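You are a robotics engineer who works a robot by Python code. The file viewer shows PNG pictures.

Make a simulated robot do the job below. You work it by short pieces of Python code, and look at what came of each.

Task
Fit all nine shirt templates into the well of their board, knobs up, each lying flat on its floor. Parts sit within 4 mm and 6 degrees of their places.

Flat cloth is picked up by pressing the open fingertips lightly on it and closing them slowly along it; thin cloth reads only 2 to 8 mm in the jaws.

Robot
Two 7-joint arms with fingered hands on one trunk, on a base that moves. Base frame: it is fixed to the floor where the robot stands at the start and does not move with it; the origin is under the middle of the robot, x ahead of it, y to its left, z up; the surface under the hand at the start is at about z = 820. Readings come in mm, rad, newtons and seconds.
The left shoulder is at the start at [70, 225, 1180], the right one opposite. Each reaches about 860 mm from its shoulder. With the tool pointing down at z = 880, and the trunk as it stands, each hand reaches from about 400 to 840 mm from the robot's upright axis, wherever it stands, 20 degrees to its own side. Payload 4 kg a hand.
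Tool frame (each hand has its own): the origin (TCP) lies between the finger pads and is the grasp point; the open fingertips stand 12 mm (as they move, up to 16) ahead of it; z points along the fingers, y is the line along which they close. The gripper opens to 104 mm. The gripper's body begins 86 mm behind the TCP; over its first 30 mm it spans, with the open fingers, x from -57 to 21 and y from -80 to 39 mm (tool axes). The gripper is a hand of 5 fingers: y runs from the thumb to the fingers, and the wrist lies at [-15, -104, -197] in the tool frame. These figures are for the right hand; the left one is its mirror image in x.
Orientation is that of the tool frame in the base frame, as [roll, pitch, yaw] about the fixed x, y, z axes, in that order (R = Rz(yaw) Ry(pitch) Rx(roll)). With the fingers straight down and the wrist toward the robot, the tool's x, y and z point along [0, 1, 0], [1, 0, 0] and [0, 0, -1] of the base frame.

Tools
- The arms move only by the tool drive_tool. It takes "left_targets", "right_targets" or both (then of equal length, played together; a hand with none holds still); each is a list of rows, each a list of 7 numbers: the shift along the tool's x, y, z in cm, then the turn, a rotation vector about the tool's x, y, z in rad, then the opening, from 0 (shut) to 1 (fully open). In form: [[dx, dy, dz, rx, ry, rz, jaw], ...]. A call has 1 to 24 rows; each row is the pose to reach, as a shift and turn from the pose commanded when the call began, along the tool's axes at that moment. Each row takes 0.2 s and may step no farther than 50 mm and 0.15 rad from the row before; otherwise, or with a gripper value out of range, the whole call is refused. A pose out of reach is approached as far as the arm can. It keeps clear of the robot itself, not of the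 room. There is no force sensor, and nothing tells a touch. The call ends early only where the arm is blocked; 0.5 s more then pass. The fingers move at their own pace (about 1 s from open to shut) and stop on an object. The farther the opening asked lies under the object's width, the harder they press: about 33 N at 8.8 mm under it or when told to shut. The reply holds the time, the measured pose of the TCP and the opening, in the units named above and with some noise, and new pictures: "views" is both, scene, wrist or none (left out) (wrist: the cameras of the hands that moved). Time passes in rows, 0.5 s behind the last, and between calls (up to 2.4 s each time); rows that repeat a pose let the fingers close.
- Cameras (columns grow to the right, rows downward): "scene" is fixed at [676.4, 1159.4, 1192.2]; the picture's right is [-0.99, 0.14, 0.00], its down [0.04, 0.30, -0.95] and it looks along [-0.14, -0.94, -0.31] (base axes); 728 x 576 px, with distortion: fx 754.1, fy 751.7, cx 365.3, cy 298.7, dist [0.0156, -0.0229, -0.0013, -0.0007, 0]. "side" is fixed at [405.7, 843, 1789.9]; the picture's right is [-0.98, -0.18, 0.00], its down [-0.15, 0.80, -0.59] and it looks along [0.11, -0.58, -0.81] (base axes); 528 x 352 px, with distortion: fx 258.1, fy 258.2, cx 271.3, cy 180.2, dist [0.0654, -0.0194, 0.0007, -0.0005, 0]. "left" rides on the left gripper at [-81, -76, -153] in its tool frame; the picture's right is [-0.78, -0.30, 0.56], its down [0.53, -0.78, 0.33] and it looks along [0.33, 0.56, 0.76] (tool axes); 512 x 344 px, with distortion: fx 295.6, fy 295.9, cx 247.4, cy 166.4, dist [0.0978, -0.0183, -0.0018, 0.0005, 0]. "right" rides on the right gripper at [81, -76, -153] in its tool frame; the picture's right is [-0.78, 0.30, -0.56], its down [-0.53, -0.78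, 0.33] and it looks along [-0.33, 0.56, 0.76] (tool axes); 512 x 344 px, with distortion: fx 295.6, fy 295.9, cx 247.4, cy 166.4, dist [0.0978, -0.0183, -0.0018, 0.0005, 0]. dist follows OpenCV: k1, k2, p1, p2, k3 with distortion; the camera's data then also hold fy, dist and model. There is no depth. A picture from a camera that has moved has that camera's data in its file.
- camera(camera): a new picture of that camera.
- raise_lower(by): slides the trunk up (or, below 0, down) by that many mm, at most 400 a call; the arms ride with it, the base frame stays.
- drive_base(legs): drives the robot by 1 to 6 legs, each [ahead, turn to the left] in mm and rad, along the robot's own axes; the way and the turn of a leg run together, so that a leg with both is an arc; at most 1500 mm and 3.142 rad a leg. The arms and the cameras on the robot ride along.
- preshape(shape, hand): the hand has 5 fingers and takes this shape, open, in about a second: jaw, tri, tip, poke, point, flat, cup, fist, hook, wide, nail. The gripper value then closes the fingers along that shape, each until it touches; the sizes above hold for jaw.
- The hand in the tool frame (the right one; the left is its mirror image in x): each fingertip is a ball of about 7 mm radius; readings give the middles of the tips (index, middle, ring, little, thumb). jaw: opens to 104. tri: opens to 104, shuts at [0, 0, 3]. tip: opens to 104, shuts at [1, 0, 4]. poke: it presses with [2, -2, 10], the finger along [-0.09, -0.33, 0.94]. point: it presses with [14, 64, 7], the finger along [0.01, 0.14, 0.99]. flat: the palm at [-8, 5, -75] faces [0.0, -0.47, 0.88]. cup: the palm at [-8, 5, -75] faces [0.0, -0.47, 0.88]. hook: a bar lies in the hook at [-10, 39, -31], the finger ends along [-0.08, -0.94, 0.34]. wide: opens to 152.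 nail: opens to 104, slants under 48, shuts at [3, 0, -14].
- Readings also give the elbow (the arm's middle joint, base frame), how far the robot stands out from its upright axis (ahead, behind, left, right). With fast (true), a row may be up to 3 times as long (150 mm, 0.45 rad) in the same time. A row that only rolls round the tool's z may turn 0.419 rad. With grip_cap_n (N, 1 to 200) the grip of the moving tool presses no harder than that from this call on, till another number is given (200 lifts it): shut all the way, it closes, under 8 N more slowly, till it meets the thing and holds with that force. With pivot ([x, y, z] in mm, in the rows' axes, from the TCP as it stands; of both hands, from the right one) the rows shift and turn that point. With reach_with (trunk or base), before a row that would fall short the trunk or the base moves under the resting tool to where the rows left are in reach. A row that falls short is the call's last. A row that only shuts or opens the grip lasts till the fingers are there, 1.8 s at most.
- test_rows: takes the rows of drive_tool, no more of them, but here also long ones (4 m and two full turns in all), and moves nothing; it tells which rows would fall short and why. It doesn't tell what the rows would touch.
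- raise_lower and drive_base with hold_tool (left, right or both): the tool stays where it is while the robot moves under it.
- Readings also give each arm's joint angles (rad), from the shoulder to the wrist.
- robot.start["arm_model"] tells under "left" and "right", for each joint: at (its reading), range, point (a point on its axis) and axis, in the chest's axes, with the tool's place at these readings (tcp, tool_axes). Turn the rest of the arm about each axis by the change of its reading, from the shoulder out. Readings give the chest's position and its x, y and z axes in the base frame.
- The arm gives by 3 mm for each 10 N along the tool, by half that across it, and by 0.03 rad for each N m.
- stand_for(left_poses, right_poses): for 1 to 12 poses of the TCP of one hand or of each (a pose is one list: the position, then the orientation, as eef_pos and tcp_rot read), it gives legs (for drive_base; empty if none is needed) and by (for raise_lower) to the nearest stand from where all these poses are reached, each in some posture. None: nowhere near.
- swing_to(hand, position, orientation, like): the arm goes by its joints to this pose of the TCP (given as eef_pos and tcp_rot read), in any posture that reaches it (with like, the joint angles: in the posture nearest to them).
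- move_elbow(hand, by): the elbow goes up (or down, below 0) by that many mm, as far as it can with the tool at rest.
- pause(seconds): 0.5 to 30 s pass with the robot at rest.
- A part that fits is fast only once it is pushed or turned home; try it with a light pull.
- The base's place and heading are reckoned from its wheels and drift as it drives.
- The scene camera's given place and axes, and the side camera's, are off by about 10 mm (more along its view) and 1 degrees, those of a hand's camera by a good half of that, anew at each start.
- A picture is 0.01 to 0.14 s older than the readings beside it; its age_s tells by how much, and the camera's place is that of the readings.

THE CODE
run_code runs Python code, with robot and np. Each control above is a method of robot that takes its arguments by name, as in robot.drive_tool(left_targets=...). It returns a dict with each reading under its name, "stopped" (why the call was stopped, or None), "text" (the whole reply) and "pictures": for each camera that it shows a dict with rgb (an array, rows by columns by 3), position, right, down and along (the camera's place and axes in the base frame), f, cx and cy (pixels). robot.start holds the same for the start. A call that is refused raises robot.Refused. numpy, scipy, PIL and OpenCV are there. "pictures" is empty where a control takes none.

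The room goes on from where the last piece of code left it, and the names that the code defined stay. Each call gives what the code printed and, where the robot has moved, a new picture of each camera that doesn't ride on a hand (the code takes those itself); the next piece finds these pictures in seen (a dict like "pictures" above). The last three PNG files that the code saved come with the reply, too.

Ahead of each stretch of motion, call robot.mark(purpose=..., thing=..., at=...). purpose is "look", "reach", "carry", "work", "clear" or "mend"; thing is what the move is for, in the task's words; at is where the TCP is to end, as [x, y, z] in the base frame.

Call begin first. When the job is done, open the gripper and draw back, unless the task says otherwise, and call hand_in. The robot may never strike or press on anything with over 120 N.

Request:
begin()

```text
The code runs in /workdir/runs/start0.
time_s: 0.0
left_eef_pos: [470.8, 193.6, 1080.0]
left_tcp_rot: [-3.141, 0.001, 1.571]
left_gripper_width: 103.8
left_shape: jaw
left_fingertips: [[-6.5, 58.6, 3.5], [11.1, 58.7, 3.4], [27.8, 59.2, -0.2], [43.4, 56.4, -18.8], [-0.1, -59.5, 1.9]]
left_joint angles: [1.143, 0.789, -0.688, 2.25, 1.005, -1.948, 1.023]
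left_elbow: [295.8, 446.8, 1094.4]
right_eef_pos: [462.2, -213.2, 1111.2]
right_tcp_rot: [3.14, -0.001, 1.571]
right_gripper_width: 103.6
right_shape: jaw
right_fingertips: [[6.7, 57.9, 2.7], [-10.9, 58.7, 4.4], [-28.3, 59.1, 0.5], [-42.6, 56.2, -18.9], [0.3, -58.3, 1.8]]
right_joint angles: [1.447, 0.977, -0.935, 2.241, 1.227, -1.784, 1.093]
right_elbow: [266.0, -489.3, 1167.3]
trunk travel left (down, up): [-675.0, 265.0]
robot x, y, heading: [3.2, -0.1, 0.005]
stands out: [547.0, 270.0, 527.0, 564.0]
chest position: [-0.6, -0.8, 1179.6]
chest axes: [[1.0, 0.0, -0.0002], [0.0, 1.0, 0.0], [0.0002, 0.0, 1.0]]
at 0 s; pictures: scene, side
```

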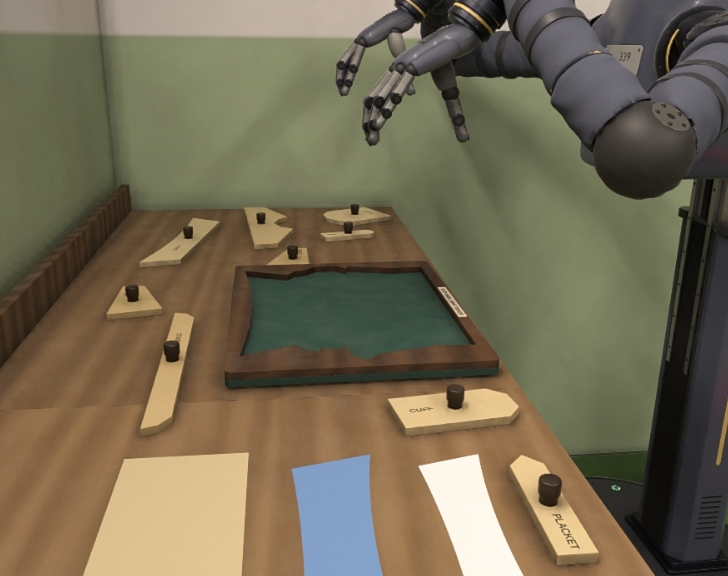

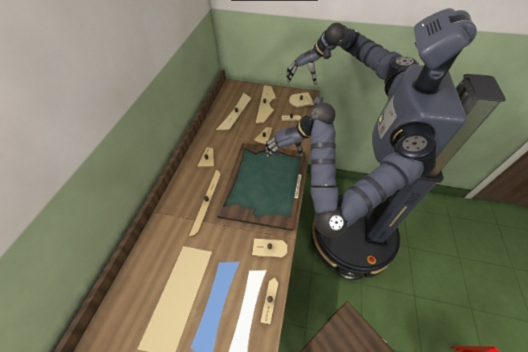

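```python
import numpy as np, cv2, json
from PIL import Image
print(robot.start.keys())
print({k:v for k,v in robot.start.items() if k not in('pictures','text')})
P0={}
for c in ['scene','side','left','right']:
    r=robot.camera(camera=c)
    p=r['pictures'][c]
    P0[c]=p
    print(c,{k:v for k,v in p.items() if k!='rgb'})
    Image.fromarray(p['rgb']).save(f'{c}0.png')
for c in ['left','right']:
    Image.fromarray(P0[c]['rgb']).resize((1536,1032),Image.LANCZOS).save(f'{c}0b.png')
Image.fromarray(P0['scene']['rgb']).resize((1456,1152),Image.LANCZOS).save(f'scene0b.png')
```

```text
dict_keys(['stopped', 'text', 'time_s', 'left_eef_pos', 'left_tcp_rot', 'left_gripper_width', 'left_shape', 'left_fingertips', 'left_joint angles', 'left_elbow', 'right_eef_pos', 'right_tcp_rot', 'right_gripper_width', 'right_shape', 'right_fingertips', 'right_joint angles', 'right_elbow', 'trunk travel left (down, up)', 'robot x, y, heading', 'stands out', 'chest position', 'chest axes', 'pictures', 'arm_model'])
{'stopped': None, 'time_s': 0.0, 'left_eef_pos': [470.8, 193.6, 1080.0], 'left_tcp_rot': [-3.141, 0.001, 1.571], 'left_gripper_width': 103.8, 'left_shape': 'jaw', 'left_fingertips': [[-6.5, 58.6, 3.5], [11.1, 58.7, 3.4], [27.8, 59.2, -0.2], [43.4, 56.4, -18.8], [-0.1, -59.5, 1.9]], 'left_joint angles': [1.143, 0.789, -0.688, 2.25, 1.005, -1.948, 1.023], 'left_elbow': [295.8, 446.8, 1094.4], 'right_eef_pos': [462.2, -213.2, 1111.2], 'right_tcp_rot': [3.14, -0.001, 1.571], 'right_gripper_width': 103.6, 'right_shape': 'jaw', 'right_fingertips': [[6.7, 57.9, 2.7], [-10.9, 58.7, 4.4], [-28.3, 59.1, 0.5], [-42.6, 56.2, -18.9], [0.3, -58.3, 1.8]], 'right_joint angles': [1.447, 0.977, -0.935, 2.241, 1.227, -1.784, 1.093], 'right_elbow': [266.0, -489.3, 1167.3], 'trunk travel left (down,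 up)': [-675.0, 265.0], 'robot x, y, heading': [3.2, -0.1, 0.005], 'stands out': [547.0, 270.0, 527.0, 564.0], 'chest position': [-0.6, -0.8, 1179.6], 'chest axes': [[1.0, 0.0, -0.0002], [0.0, 1.0, 0.0], [0.0002, 0.0, 1.0]], 'arm_model': {'left': {'at': [1.14319, 0.78819, -0.68696, 2.2499, 1.00444, -1.94866, 1.02259], 'range': [[-1.15192, 2.96706], [-0.40143, 2.56563], [-2.56563, 2.56563], [0.03491, 2.51327], [-2.86234, 2.86234], [-2.00713, 2.00713], [-3.00197, 3.00197]], 'point': [[69.8, 155.0, 0.1], [69.8, 225.0, 0.1], [133.3, 295.2, -28.9], [296.2, 450.0, -86.0], [331.7, 376.8, -25.9], [366.4, 209.5, 97.6], [399.5, 209.5, 53.7]], 'axis': [[0.0, -1.0, 0.0], [0.4145, 0.0, 0.91], [-0.6418, -0.709, 0.2923], [0.2361, -0.5453, -0.8043], [-0.1647, 0.7933, -0.5861], [-0.6815, -0.5211, -0.5138], [-0.602, 0.0, 0.7985]], 'slides': [False, False, False, False, False, False, False], 'tcp': [470.9, 194.6, -99.6], 'tool_axes': [[-0.0001, 1.0, 0.0], [1.0, 0.0001, 0.0002], [0.0002, 0.0, -1.0]]}, 'right': {'at': [1.44688, 0.97721, -0.93567, 2.24048, 1.22766, -1.78408, 1.09327], 'range': [[-1.15192, 2.96706], [-0.40143, 2.56563], [-2.56563, 2.56563], [0.03491, 2.51327], [-2.86234, 2.86234], [-2.00713, 2.00713], [-3.00197, 3.00197]], 'point': [[69.8, -155.0, 0.1], [69.8, -225.0, 0.1], [124.7, -307.1, -6.8], [267.7, -489.5, -12.6], [308.5, -410.9, 36.3], [357.4, -228.0, 129.0], [390.5, -228.0, 85.1]], 'axis': [[0.0, -1.0, 0.0], [-0.1234, 0.0, -0.9924], [0.5551, -0.8289, -0.069], [-0.3887, -0.3319, 0.8595], [0.232, 0.8676, 0.4399], [0.7089, -0.4604, 0.5342], [0.6018, 0.0001, -0.7986]], 'slides': [False, False, False, False, False, False, False], 'tcp': [461.9, -212.9, -68.2], 'tool_axes': [[0.0007, 1.0, 0.0006], [1.0, -0.0007, 0.0], [0.0, 0.0006, -1.0]]}}}
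scene {'position': array([ 676.4, 1159.4, 1192.2]), 'right': array([-0.9898,  0.1428,  0.    ]), 'down': array([ 0.044 ,  0.305 , -0.9513]), 'along': array([-0.1358, -0.9416, -0.3082]), 'f': 754.1, 'cx': 365.3, 'cy': 298.7, 'fy': 751.7, 'dist': array([ 0.0156, -0.0229, -0.0013, -0.0007,  0.    ]), 'model': 'radial', 'age_s': 0.103}
side {'position': array([ 405.7,  843. , 1789.9]), 'right': array([-0.9837, -0.1797,  0.    ]), 'down': array([-0.1456,  0.797 , -0.5862]), 'along': array([ 0.1053, -0.5766, -0.8102]), 'f': 258.1, 'cx': 271.3, 'cy': 180.2, 'fy': 258.2, 'dist': array([ 0.0654, -0.0194,  0.0007, -0.0005,  0.    ]), 'model': 'radial', 'age_s': 0.084}
left {'position': array([ 395.9,  113.2, 1232.7]), 'right': array([-0.297 , -0.776 , -0.5564]), 'down': array([-0.7764,  0.5354, -0.3324]), 'along': array([ 0.5559,  0.3333, -0.7615]), 'f': 295.6, 'cx': 247.4, 'cy': 166.4, 'fy': 295.9, 'dist': array([ 0.0978, -0.0183, -0.0018,  0.0005,  0.    ]), 'model': 'radial', 'age_s': 0.104}
right {'position': array([ 386.5, -132.4, 1265.3]), 'right': array([ 0.2964, -0.776 ,  0.5568]), 'down': array([-0.7784, -0.5341, -0.3298]), 'along': array([ 0.5533, -0.3357, -0.7623]), 'f': 295.6, 'cx': 247.4, 'cy': 166.4, 'fy': 295.9, 'dist': array([ 0.0978, -0.0183, -0.0018,  0.0005,  0.    ]), 'model': 'radial', 'age_s': 0.086}
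at 0 s; pictures: left0b.png, right0b.png, scene0b.png
```

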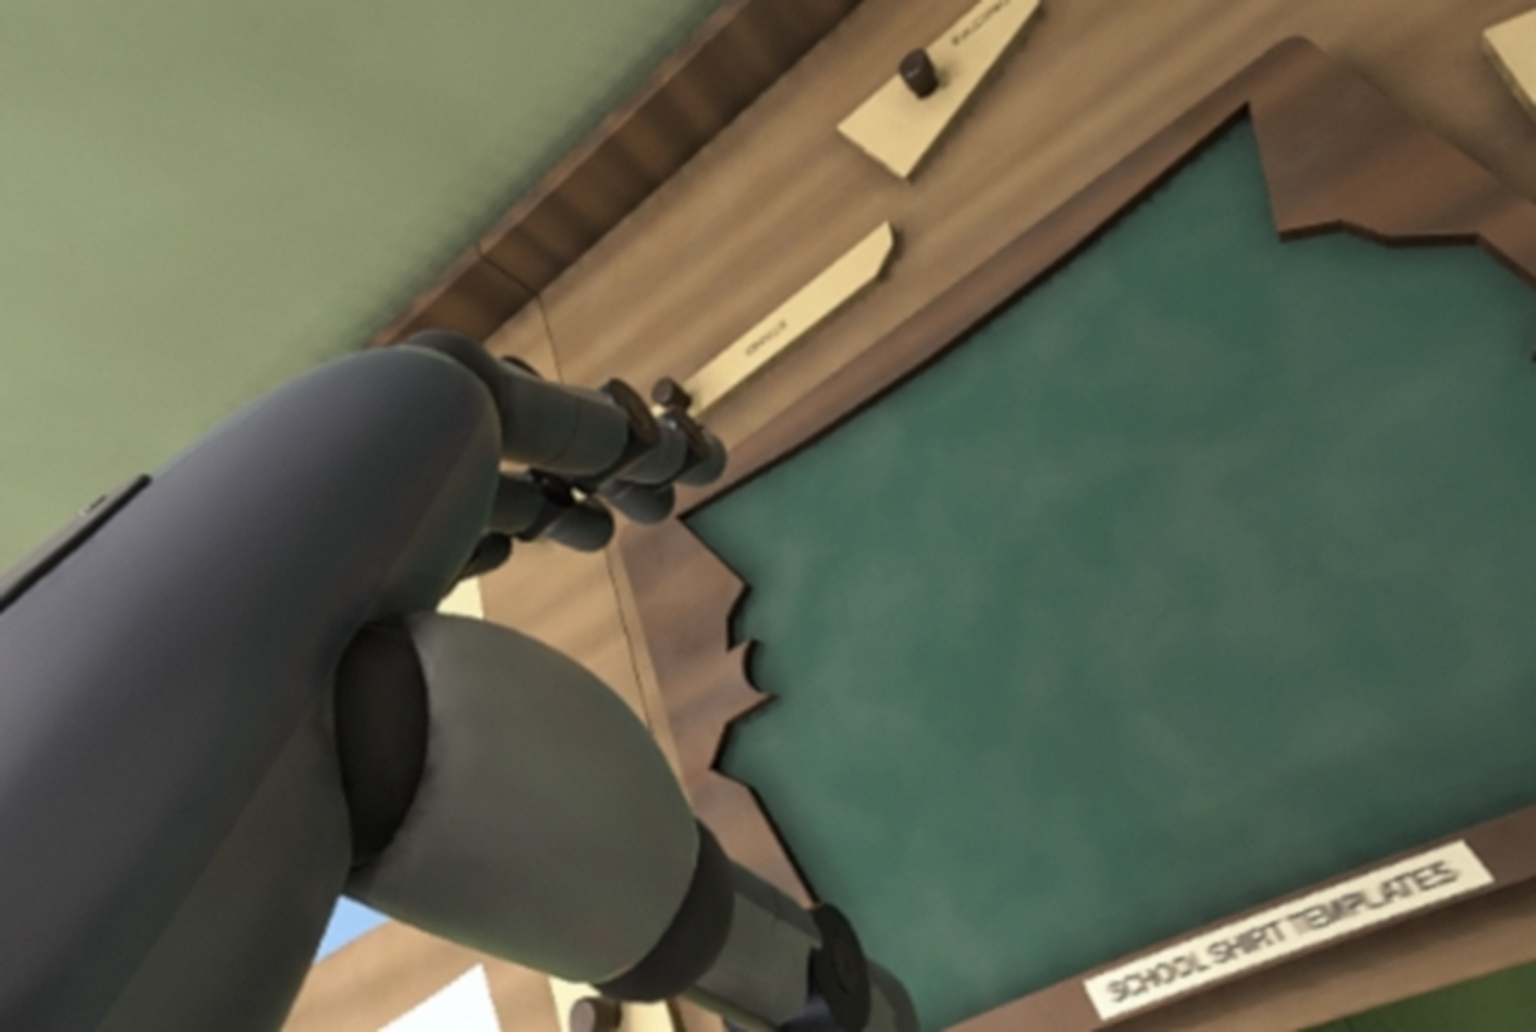

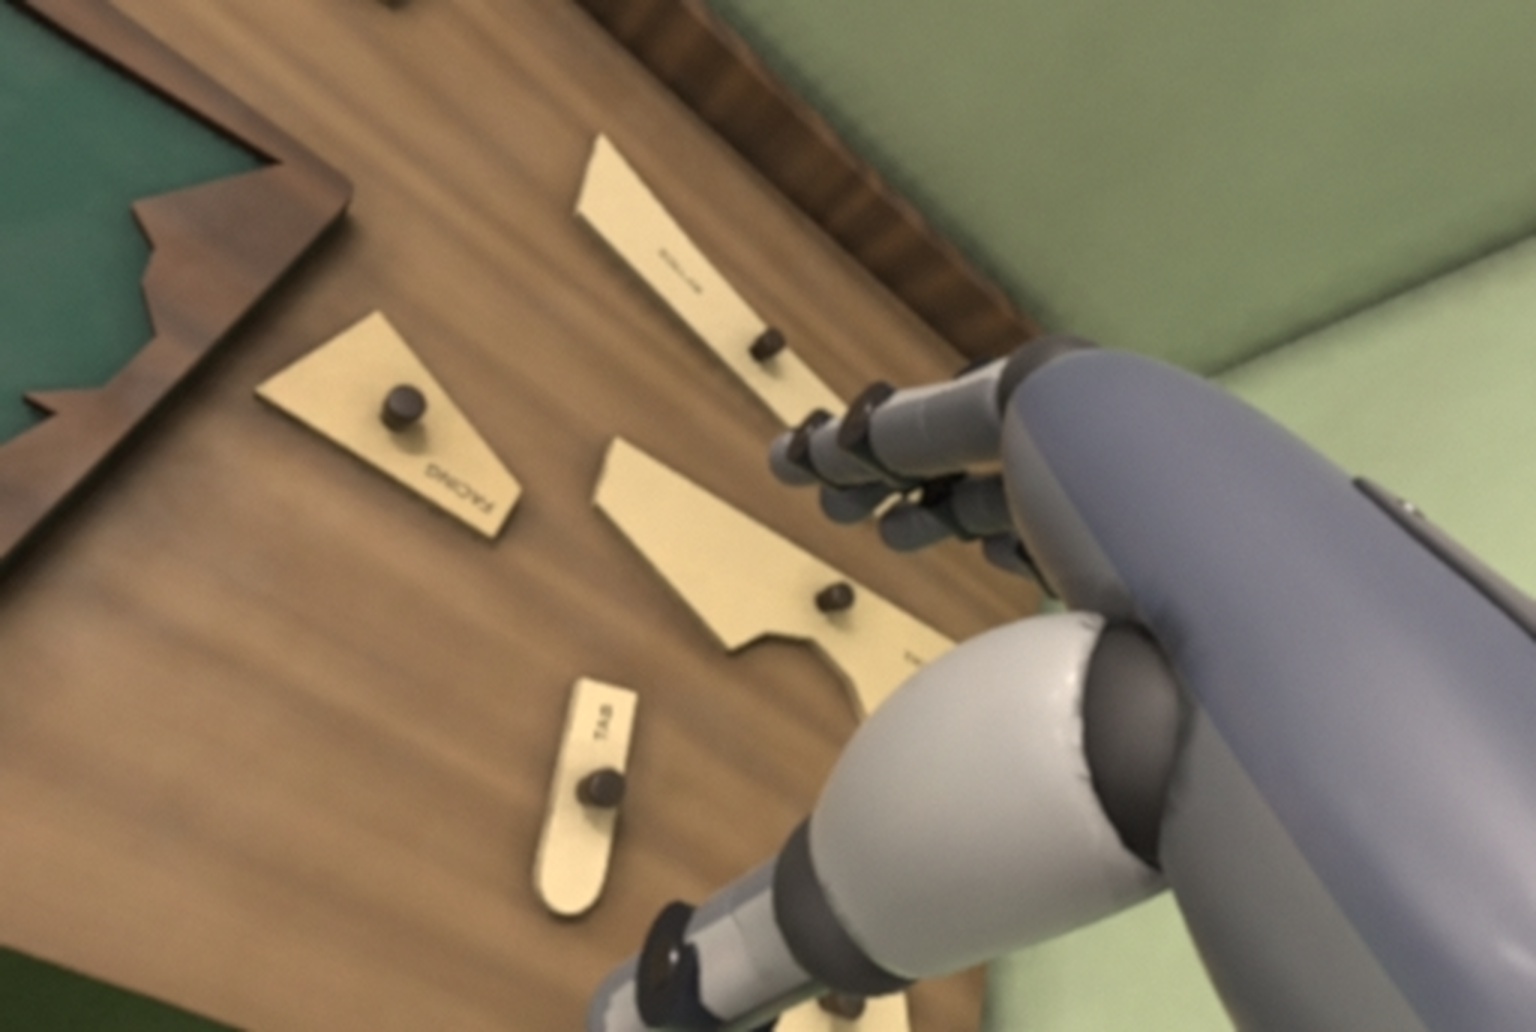

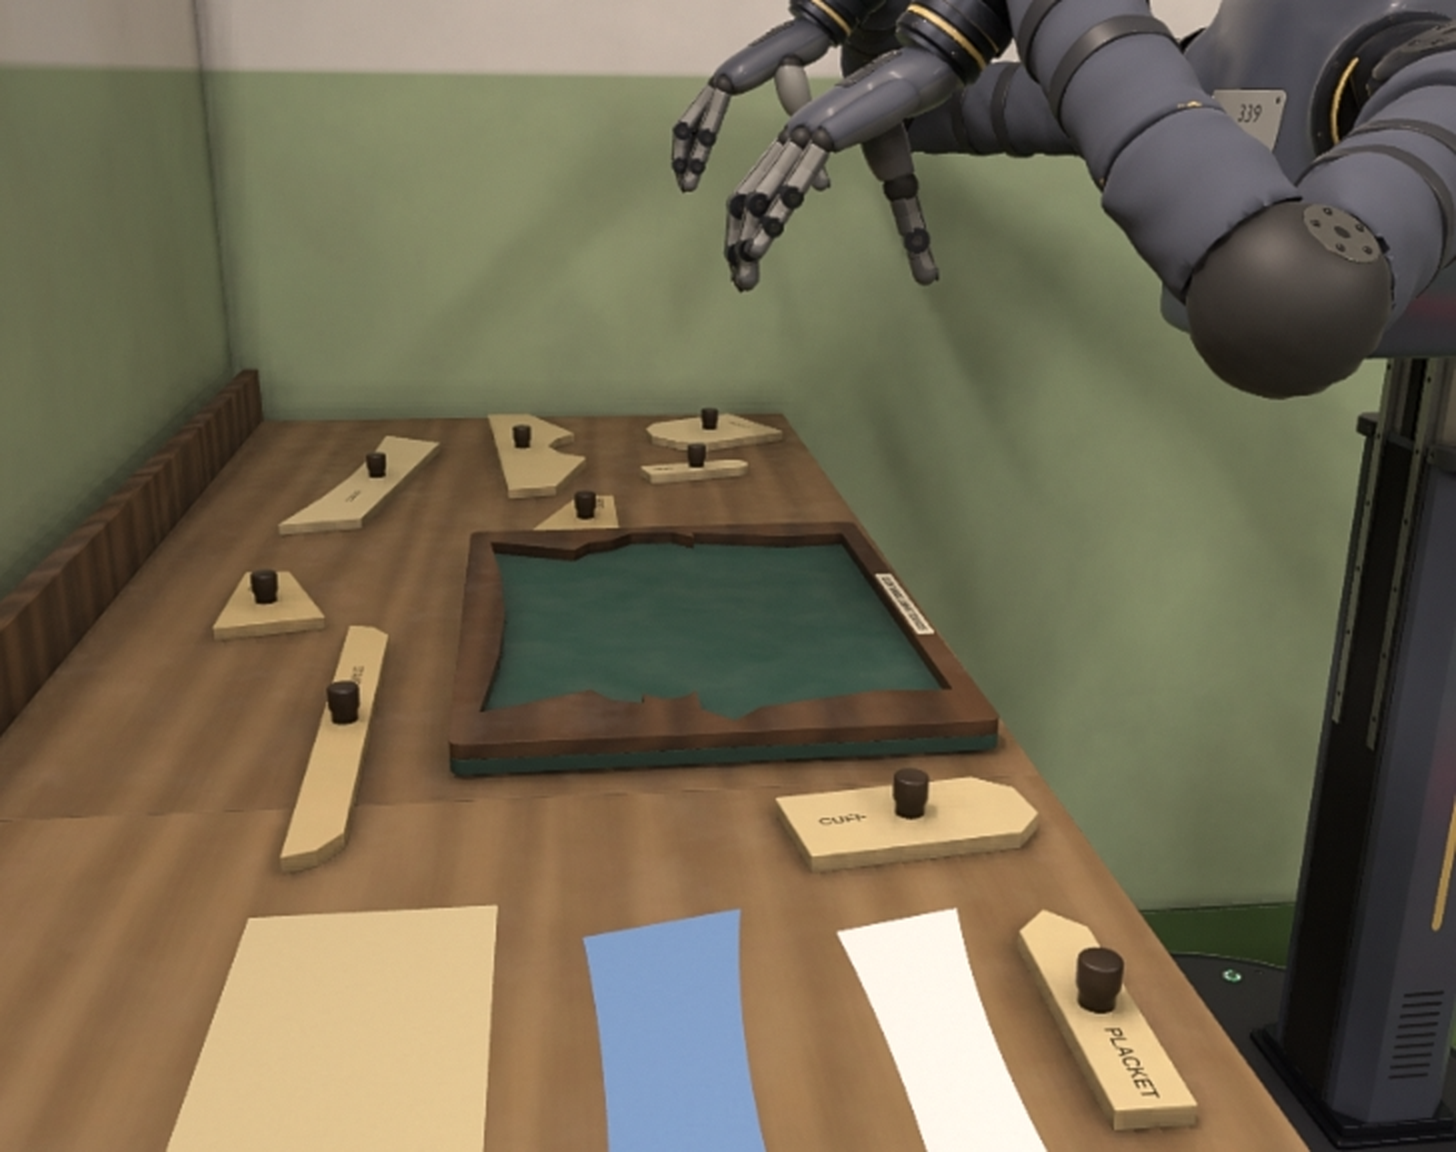

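```python
from scipy.spatial.transform import Rotation as Rot
def grab(c,n=6):
    ims=[];ps=[]
    for i in range(n):
        r=robot.camera(camera=c); p=r['pictures'][c]; ims.append(p['rgb'].astype(np.float32)); ps.append(p)
    q=dict(ps[-1]); q['rgb']=np.mean(ims,0)
    for k in ['position','right','down','along']:
        q[k]=np.mean([p[k] for p in ps],0)
    q['cam']=c
    q['reading']={k:v for k,v in r.items() if k not in('pictures','text')}
    return q
def camR(p):
    R=np.array([p['right'],p['down'],p['along']],float)
    u,s,vt=np.linalg.svd(R); return u@vt
def proj(p,X):
    X=np.asarray(X,float); sh=X.shape[:-1]; X=X.reshape(-1,3)
    Y=(X-p['position'])@camR(p).T
    x=Y[:,0]/Y[:,2]; y=Y[:,1]/Y[:,2]
    k1,k2,p1,p2,k3=p['dist']; r2=x*x+y*y
    f=1+k1*r2+k2*r2*r2+k3*r2**3
    xd=x*f+2*p1*x*y+p2*(r2+2*x*x); yd=y*f+p1*(r2+2*y*y)+2*p2*x*y
    uv=np.stack([p['f']*xd+p['cx'],p['fy']*yd+p['cy']],-1)
    bad=(Y[:,2]<=1)|(r2>2.5)
    uv[bad]=-1e4
    return uv.reshape(sh+(2,))
def rays(p,uv):
    uv=np.asarray(uv,float).reshape(-1,2)
    xd=(uv[:,0]-p['cx'])/p['f']; yd=(uv[:,1]-p['cy'])/p['fy']
    k1,k2,p1,p2,k3=p['dist']; x=xd.copy(); y=yd.copy()
    for i in range(30):
        r2=x*x+y*y; f=1+k1*r2+k2*r2*r2+k3*r2**3
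        x=(xd-(2*p1*x*y+p2*(r2+2*x*x)))/f; y=(yd-(p1*(r2+2*y*y)+2*p2*x*y))/f
    d=np.stack([x,y,np.ones_like(x)],-1)@camR(p)
    return d/np.linalg.norm(d,axis=1,keepdims=True)
def back(p,uv,z):
    d=rays(p,uv); t=(z-p['position'][2])/d[:,2]
    return p['position']+d*t[:,None]
def ortho(p,z,xr,yr,s=1.0,grid=50):
    # picture: up = +x, left = +y ; s px per mm
    xs=xr[1]-(np.arange(int((xr[1]-xr[0])*s)))/s; ys=yr[1]-(np.arange(int((yr[1]-yr[0])*s)))/s
    X,Y=np.meshgrid(xs,ys,indexing='ij')
    uv=proj(p,np.stack([X,Y,np.full_like(X,z)],-1)).astype(np.float32)
    im=cv2.remap(p['rgb'].astype(np.float32),uv[...,0],uv[...,1],cv2.INTER_CUBIC)
    im=np.clip(im,0,255).astype(np.uint8).copy()
    if grid:
        for x in range(int(np.ceil(xr[0]/grid))*grid,int(xr[1])+1,grid):
            r=int(round((xr[1]-x)*s)); cv2.line(im,(0,r),(8,r),(255,255,0),1); cv2.putText(im,str(x),(10,r+4),0,0.4,(255,255,0),1)
            for y in range(int(np.ceil(yr[0]/grid))*grid,int(yr[1])+1,grid):
                c=int(round((yr[1]-y)*s)); cv2.drawMarker(im,(c,r),(0,255,255),cv2.MARKER_CROSS,5,1)
        for y in range(int(np.ceil(yr[0]/grid))*grid,int(yr[1])+1,grid):
            c=int(round((yr[1]-y)*s)); cv2.putText(im,str(y),(c-12,12),0,0.4,(255,255,0),1)
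    return im
def save(im,n): Image.fromarray(np.clip(im,0,255).astype(np.uint8)).save(n)
V={}
for c in ['scene','side','left','right']:
    V[c+'0']=grab(c,8)
    print(c,V[c+'0']['position'],V[c+'0']['reading'].get('time_s'))
save(ortho(V['scene0'],830,(250,950),(-750,650),1.1),'o_scene.png')
save(ortho(V['side0'],830,(250,950),(-750,650),1.1),'o_side.png')
a=ortho(V['left0'],830,(250,950),(-750,650),1.1); b=ortho(V['right0'],830,(250,950),(-750,650),1.1)
save(np.vstack([a,b]),'o_hands.png')
```

```text
scene [ 676.4 1159.4 1192.2] None
side [ 405.7  843.  1789.9] None
left [ 395.9  113.2 1232.7] None
right [ 386.5 -132.4 1265.3] None
at 0 s; pictures: o_scene.png, o_side.png, o_hands.png
```

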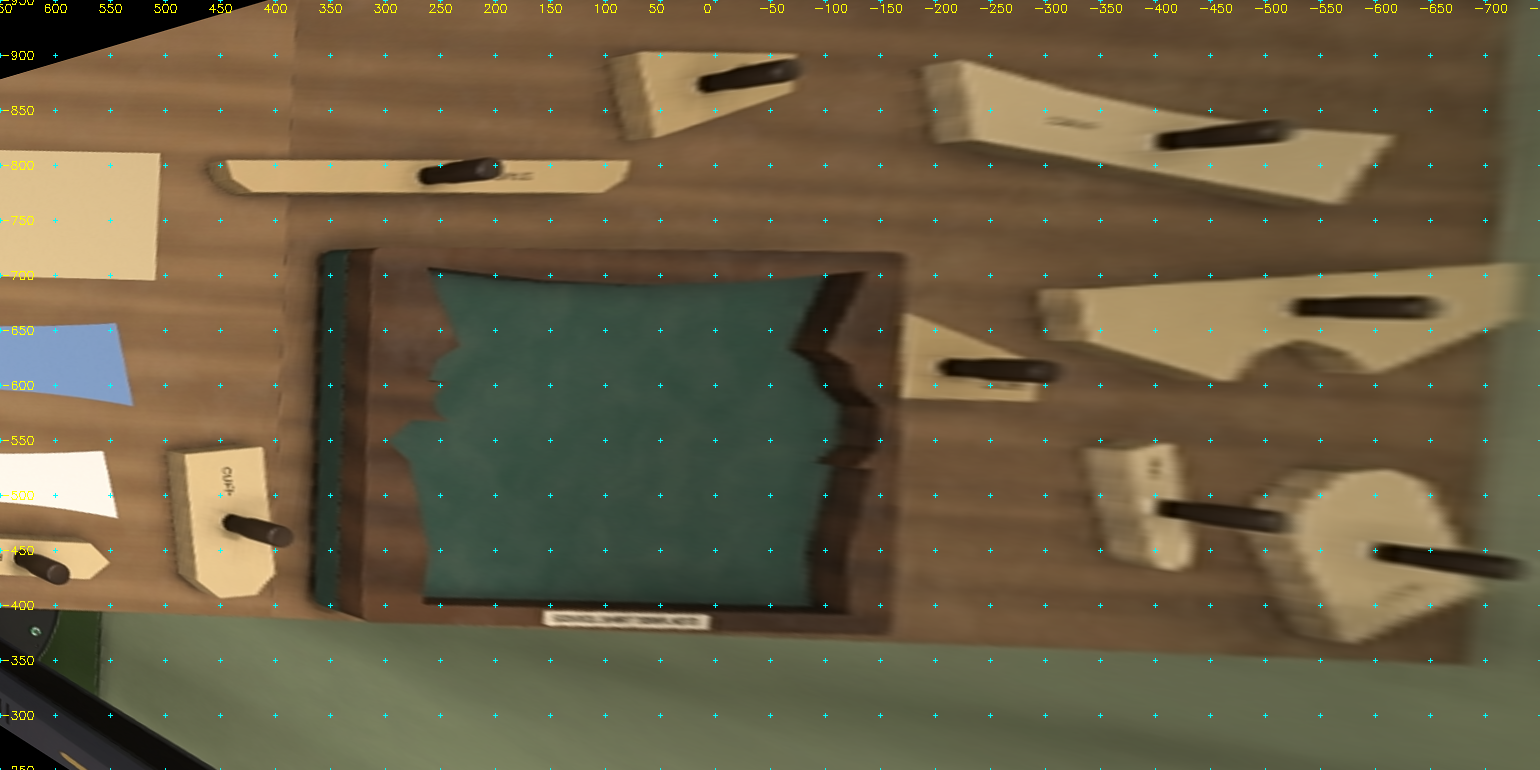

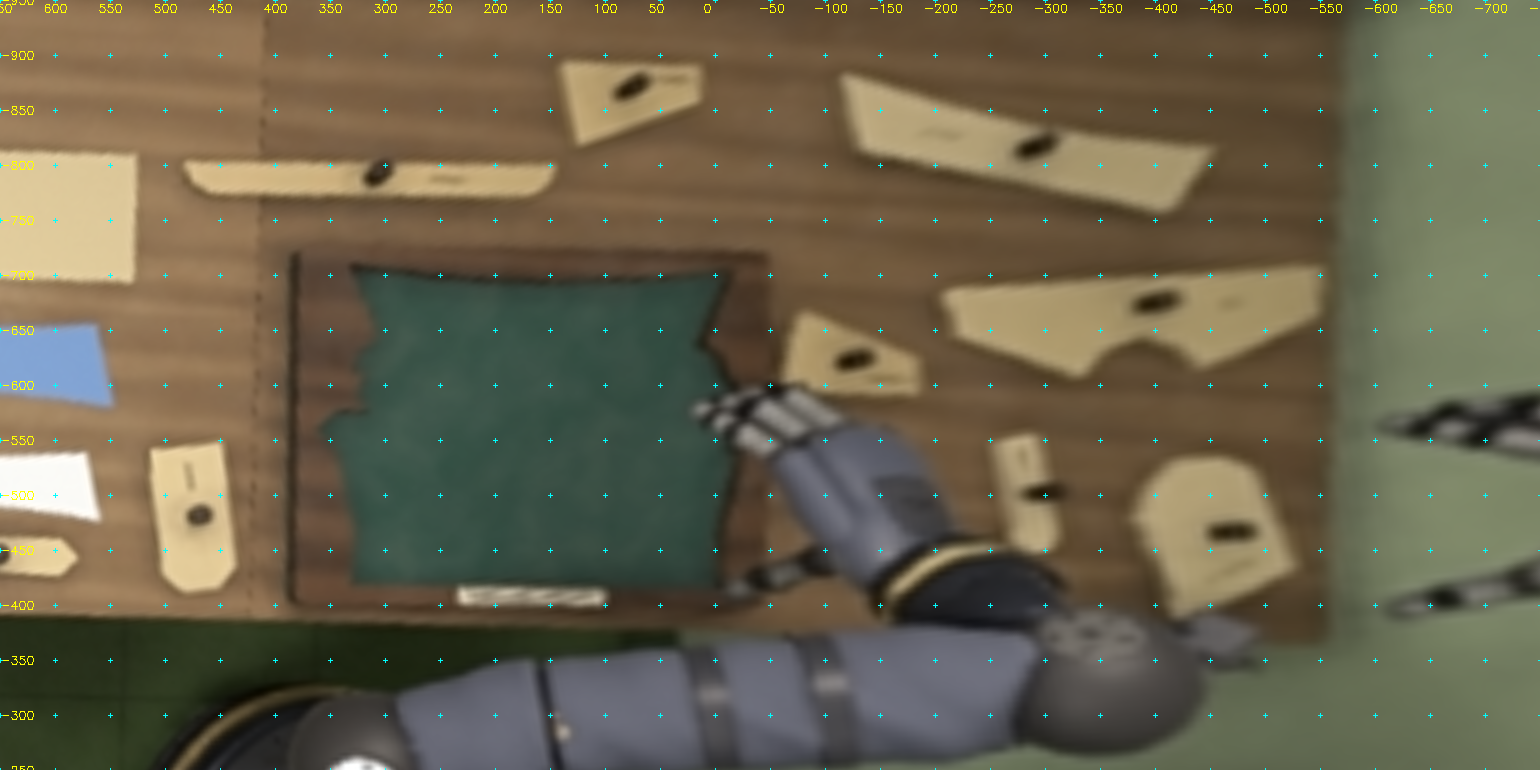

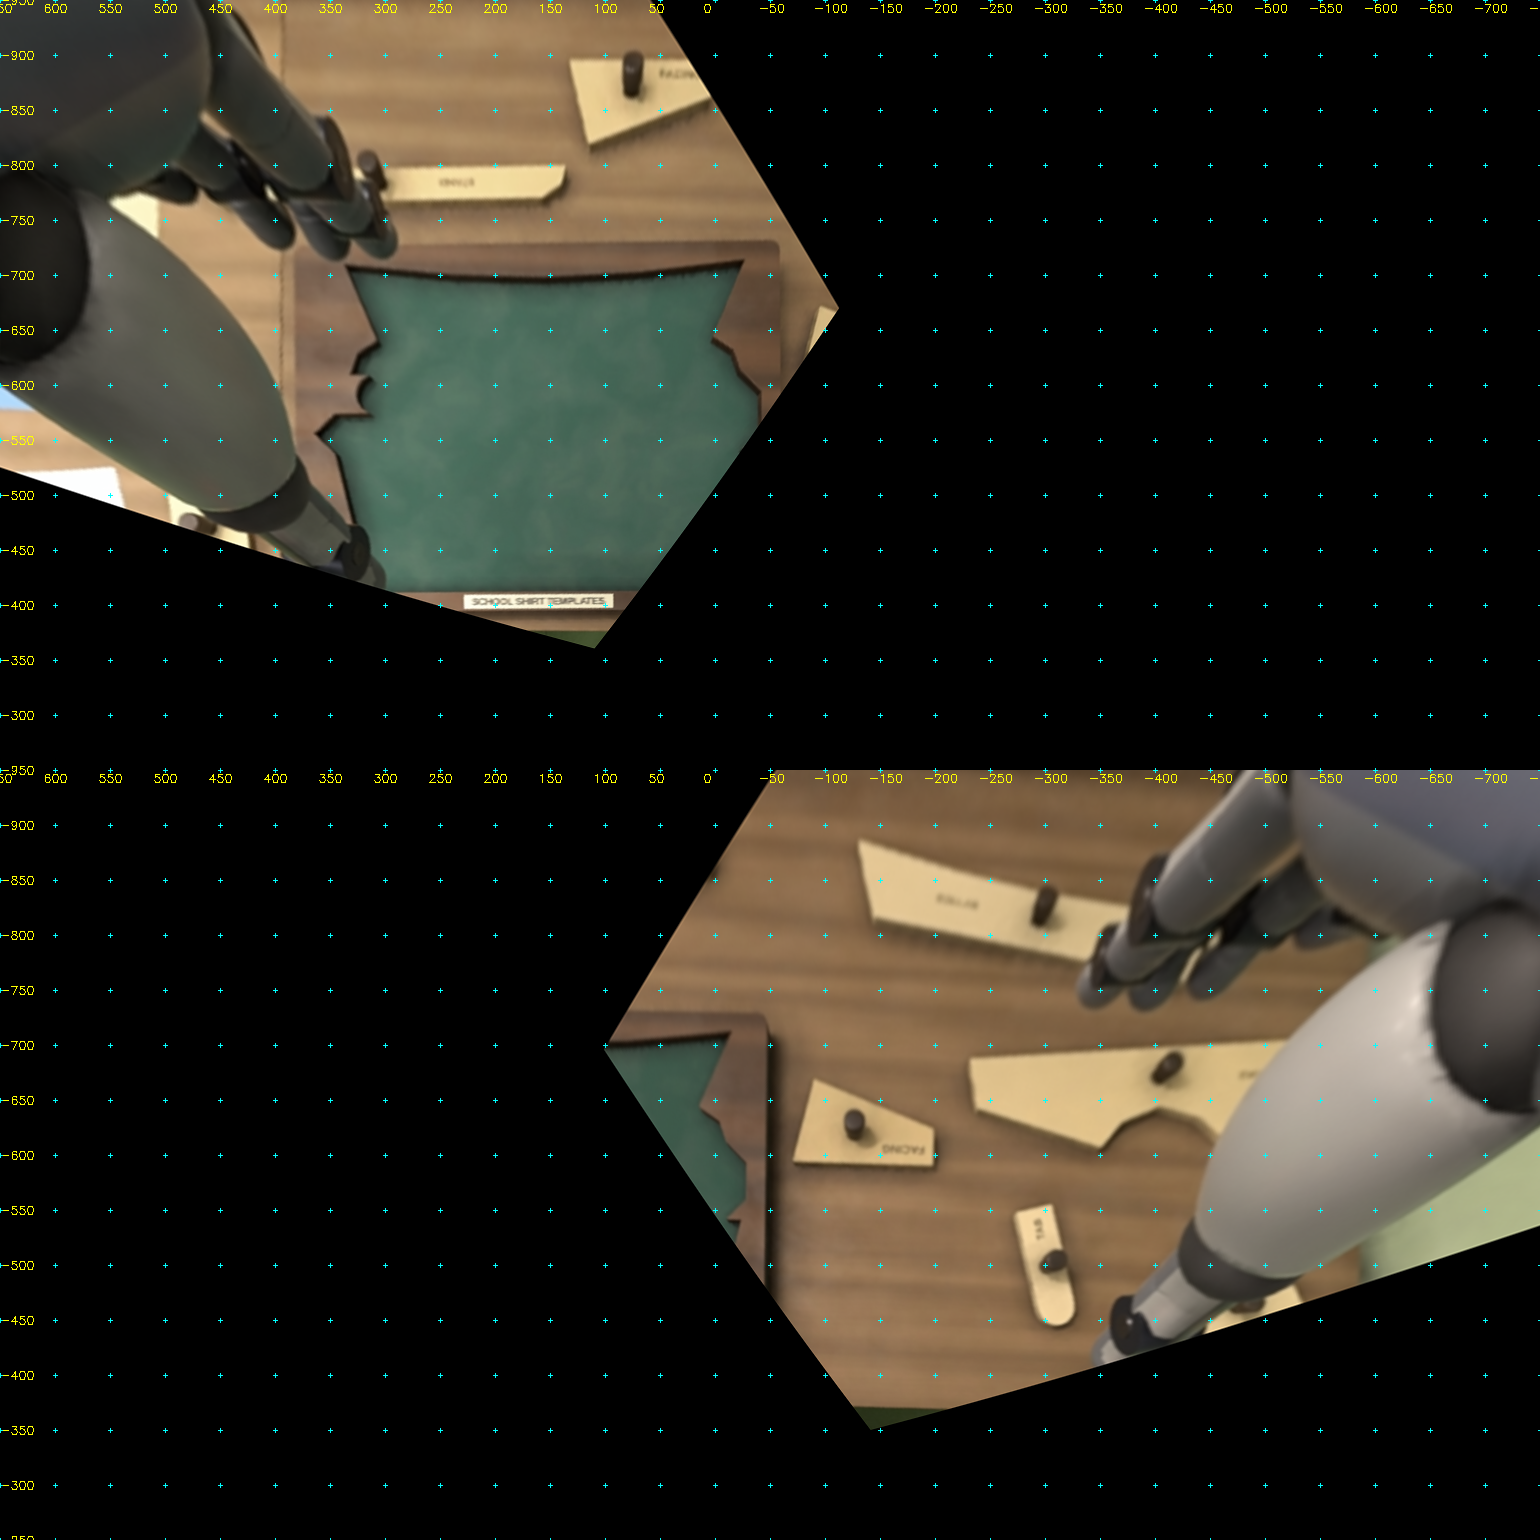

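```python
def crop(p,u0,v0,u1,v1,k=6,step=10,pts=None,lines=None,gamma=1.0):
    im=p['rgb'].astype(np.float32)
    W=int((u1-u0)*k);H=int((v1-v0)*k)
    U,Vv=np.meshgrid(u0+np.arange(W)/k,v0+np.arange(H)/k)
    o=cv2.remap(im,U.astype(np.float32),Vv.astype(np.float32),cv2.INTER_LANCZOS4)
    o=(np.clip(o,0,255)/255)**gamma*255
    o=o.astype(np.uint8).copy()
    if step:
        for u in range(int(np.ceil(u0/step))*step,int(u1),step):
            c=int((u-u0)*k); cv2.line(o,(c,0),(c,6),(255,255,0),1); cv2.putText(o,str(u),(c-12,18),0,0.35,(255,255,0),1)
            for v in range(int(np.ceil(v0/step))*step,int(v1),step):
                o[int((v-v0)*k),c]=(0,255,255)
        for v in range(int(np.ceil(v0/step))*step,int(v1),step):
            r=int((v-v0)*k); cv2.line(o,(0,r),(6,r),(255,255,0),1); cv2.putText(o,str(v),(8,r+4),0,0.35,(255,255,0),1)
    if lines is not None:
        for L,col in lines:
            q=np.round((np.asarray(L)-[u0,v0])*k*16).astype(np.int32)
            cv2.polylines(o,[q],False,col,1,cv2.LINE_AA,4)
    if pts is not None:
        for q in pts:
            cv2.circle(o,tuple(np.round((np.asarray(q)-[u0,v0])*k*16).astype(int)),24,(255,0,0),-1,cv2.LINE_AA,4)
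    return o
save(crop(V['scene0'],370,370,630,576,6),'c1.png')
save(crop(V['scene0'],210,245,510,400,5,gamma=0.7),'c2.png')
save(crop(V['scene0'],95,190,405,330,5),'c3.png')
```

```text
at 0 s; pictures: c1.png, c2.png, c3.png
```

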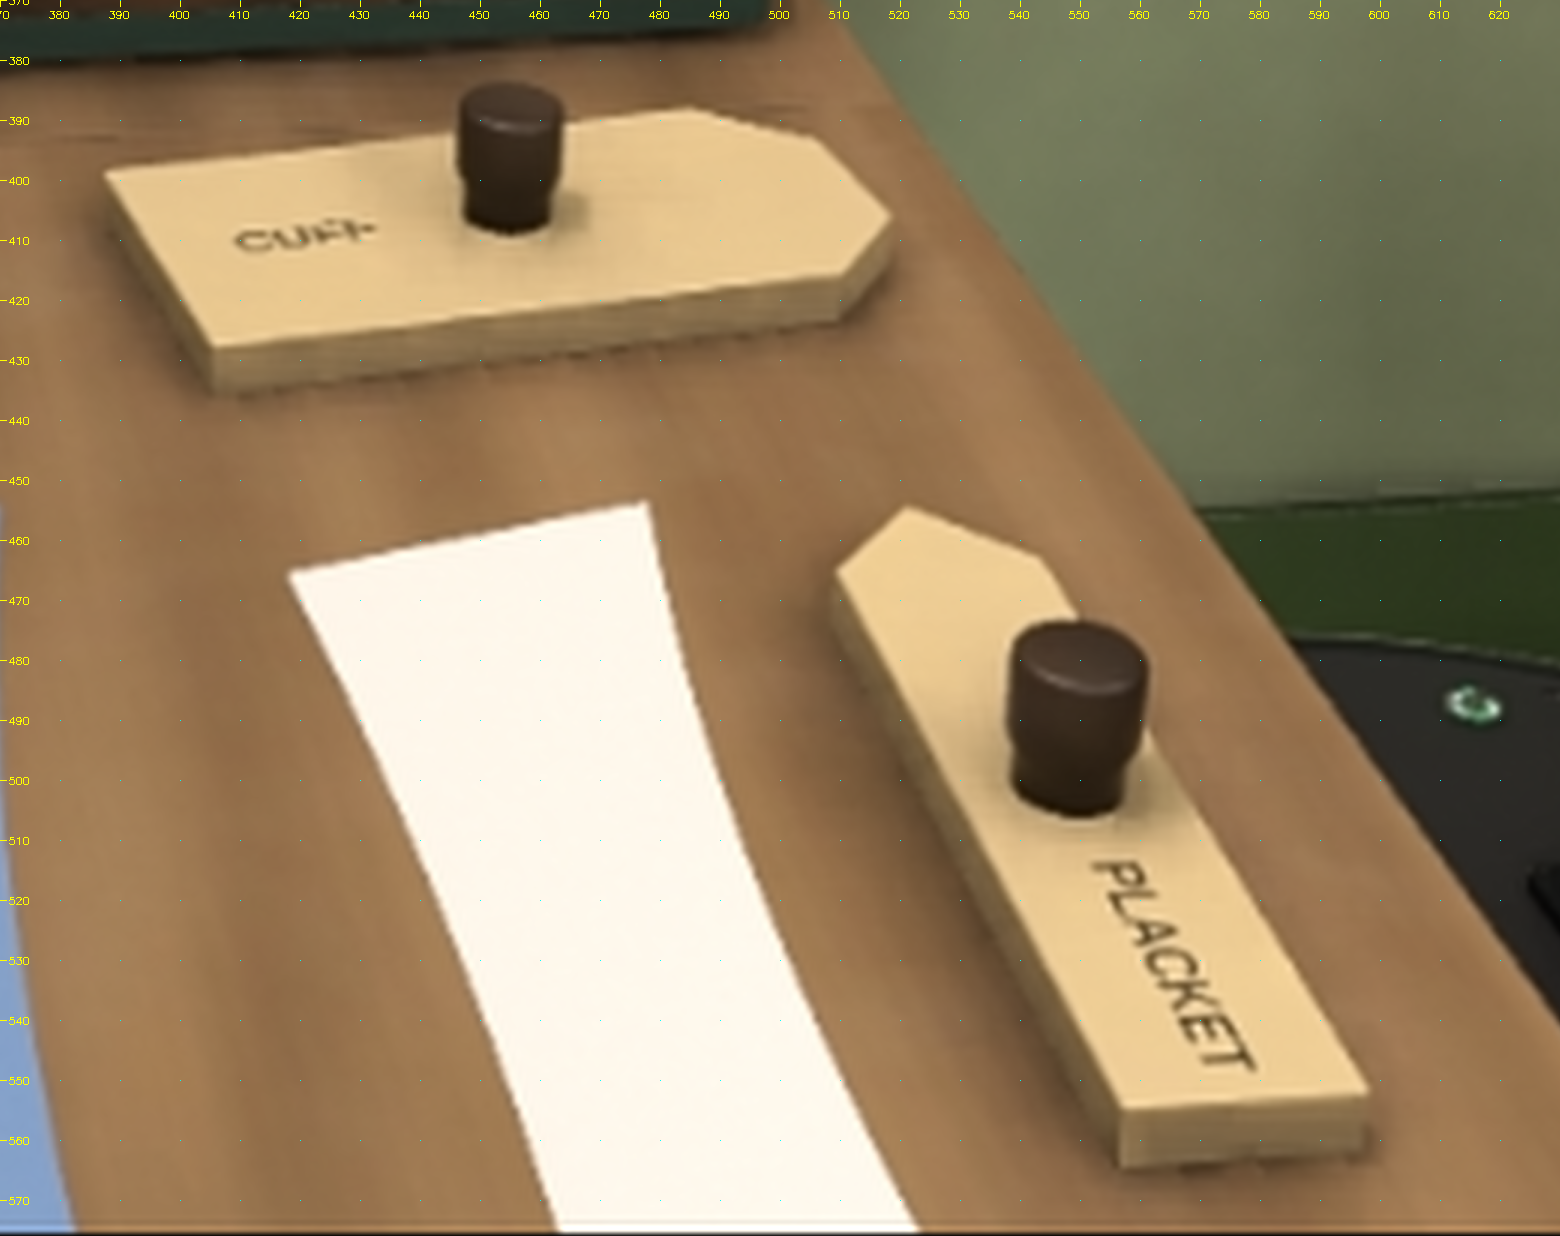

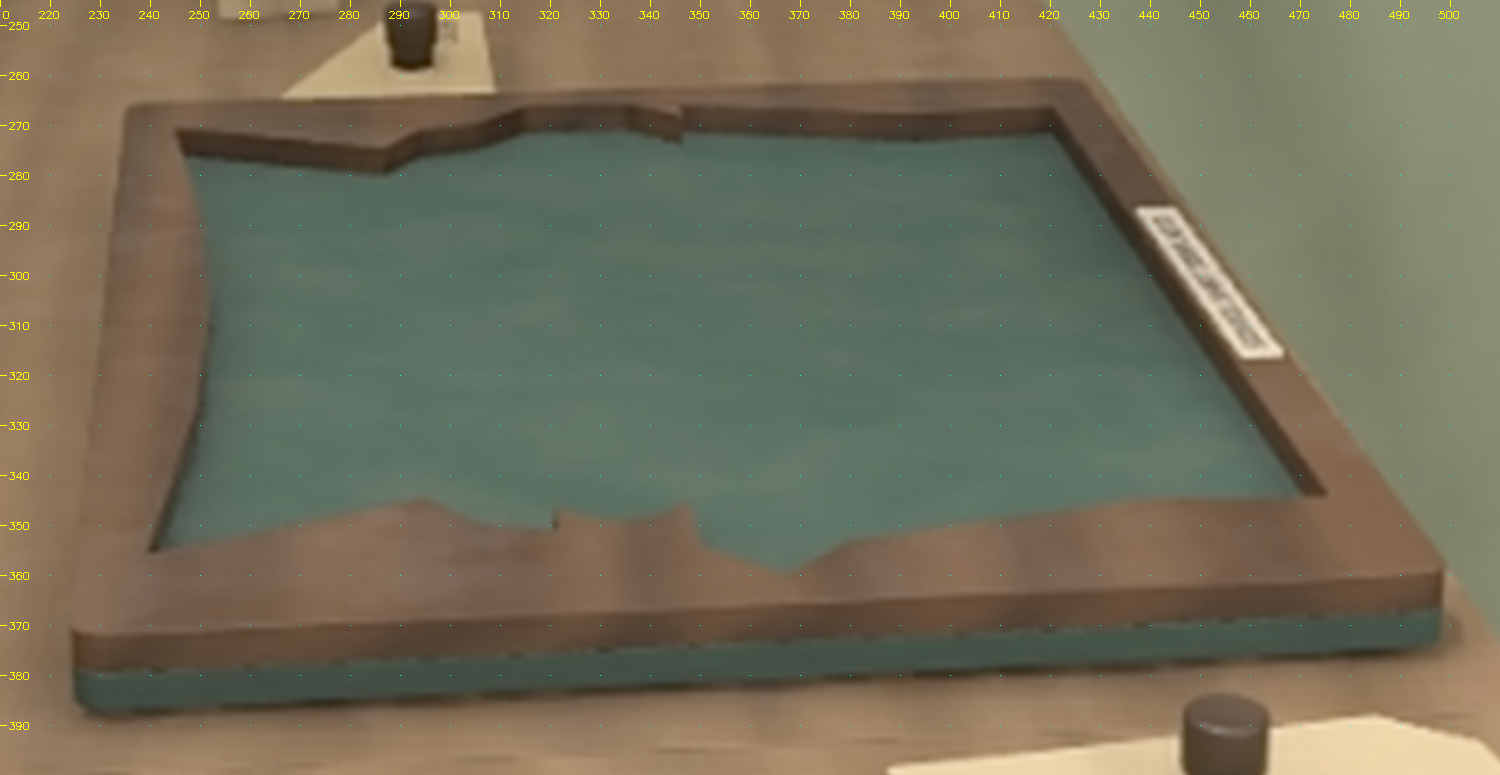

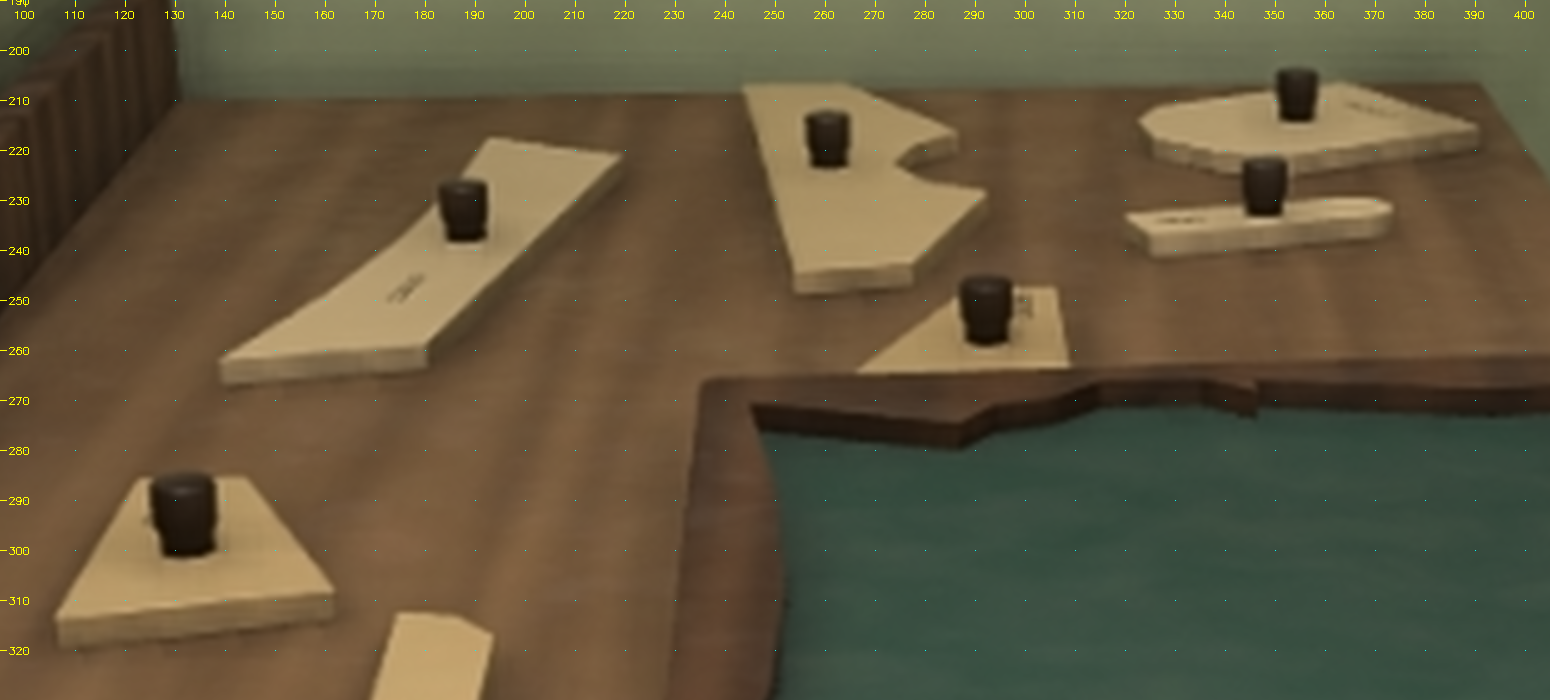

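```python
save(crop(V['left0'],210,0,512,344,4,gamma=0.8),'c1.png')
save(crop(V['right0'],0,0,340,344,4,gamma=0.8),'c2.png')
save(crop(V['side0'],180,75,330,330,5,gamma=0.8),'c3.png')
```

```text
at 0 s; pictures: c1.png, c2.png, c3.png
```

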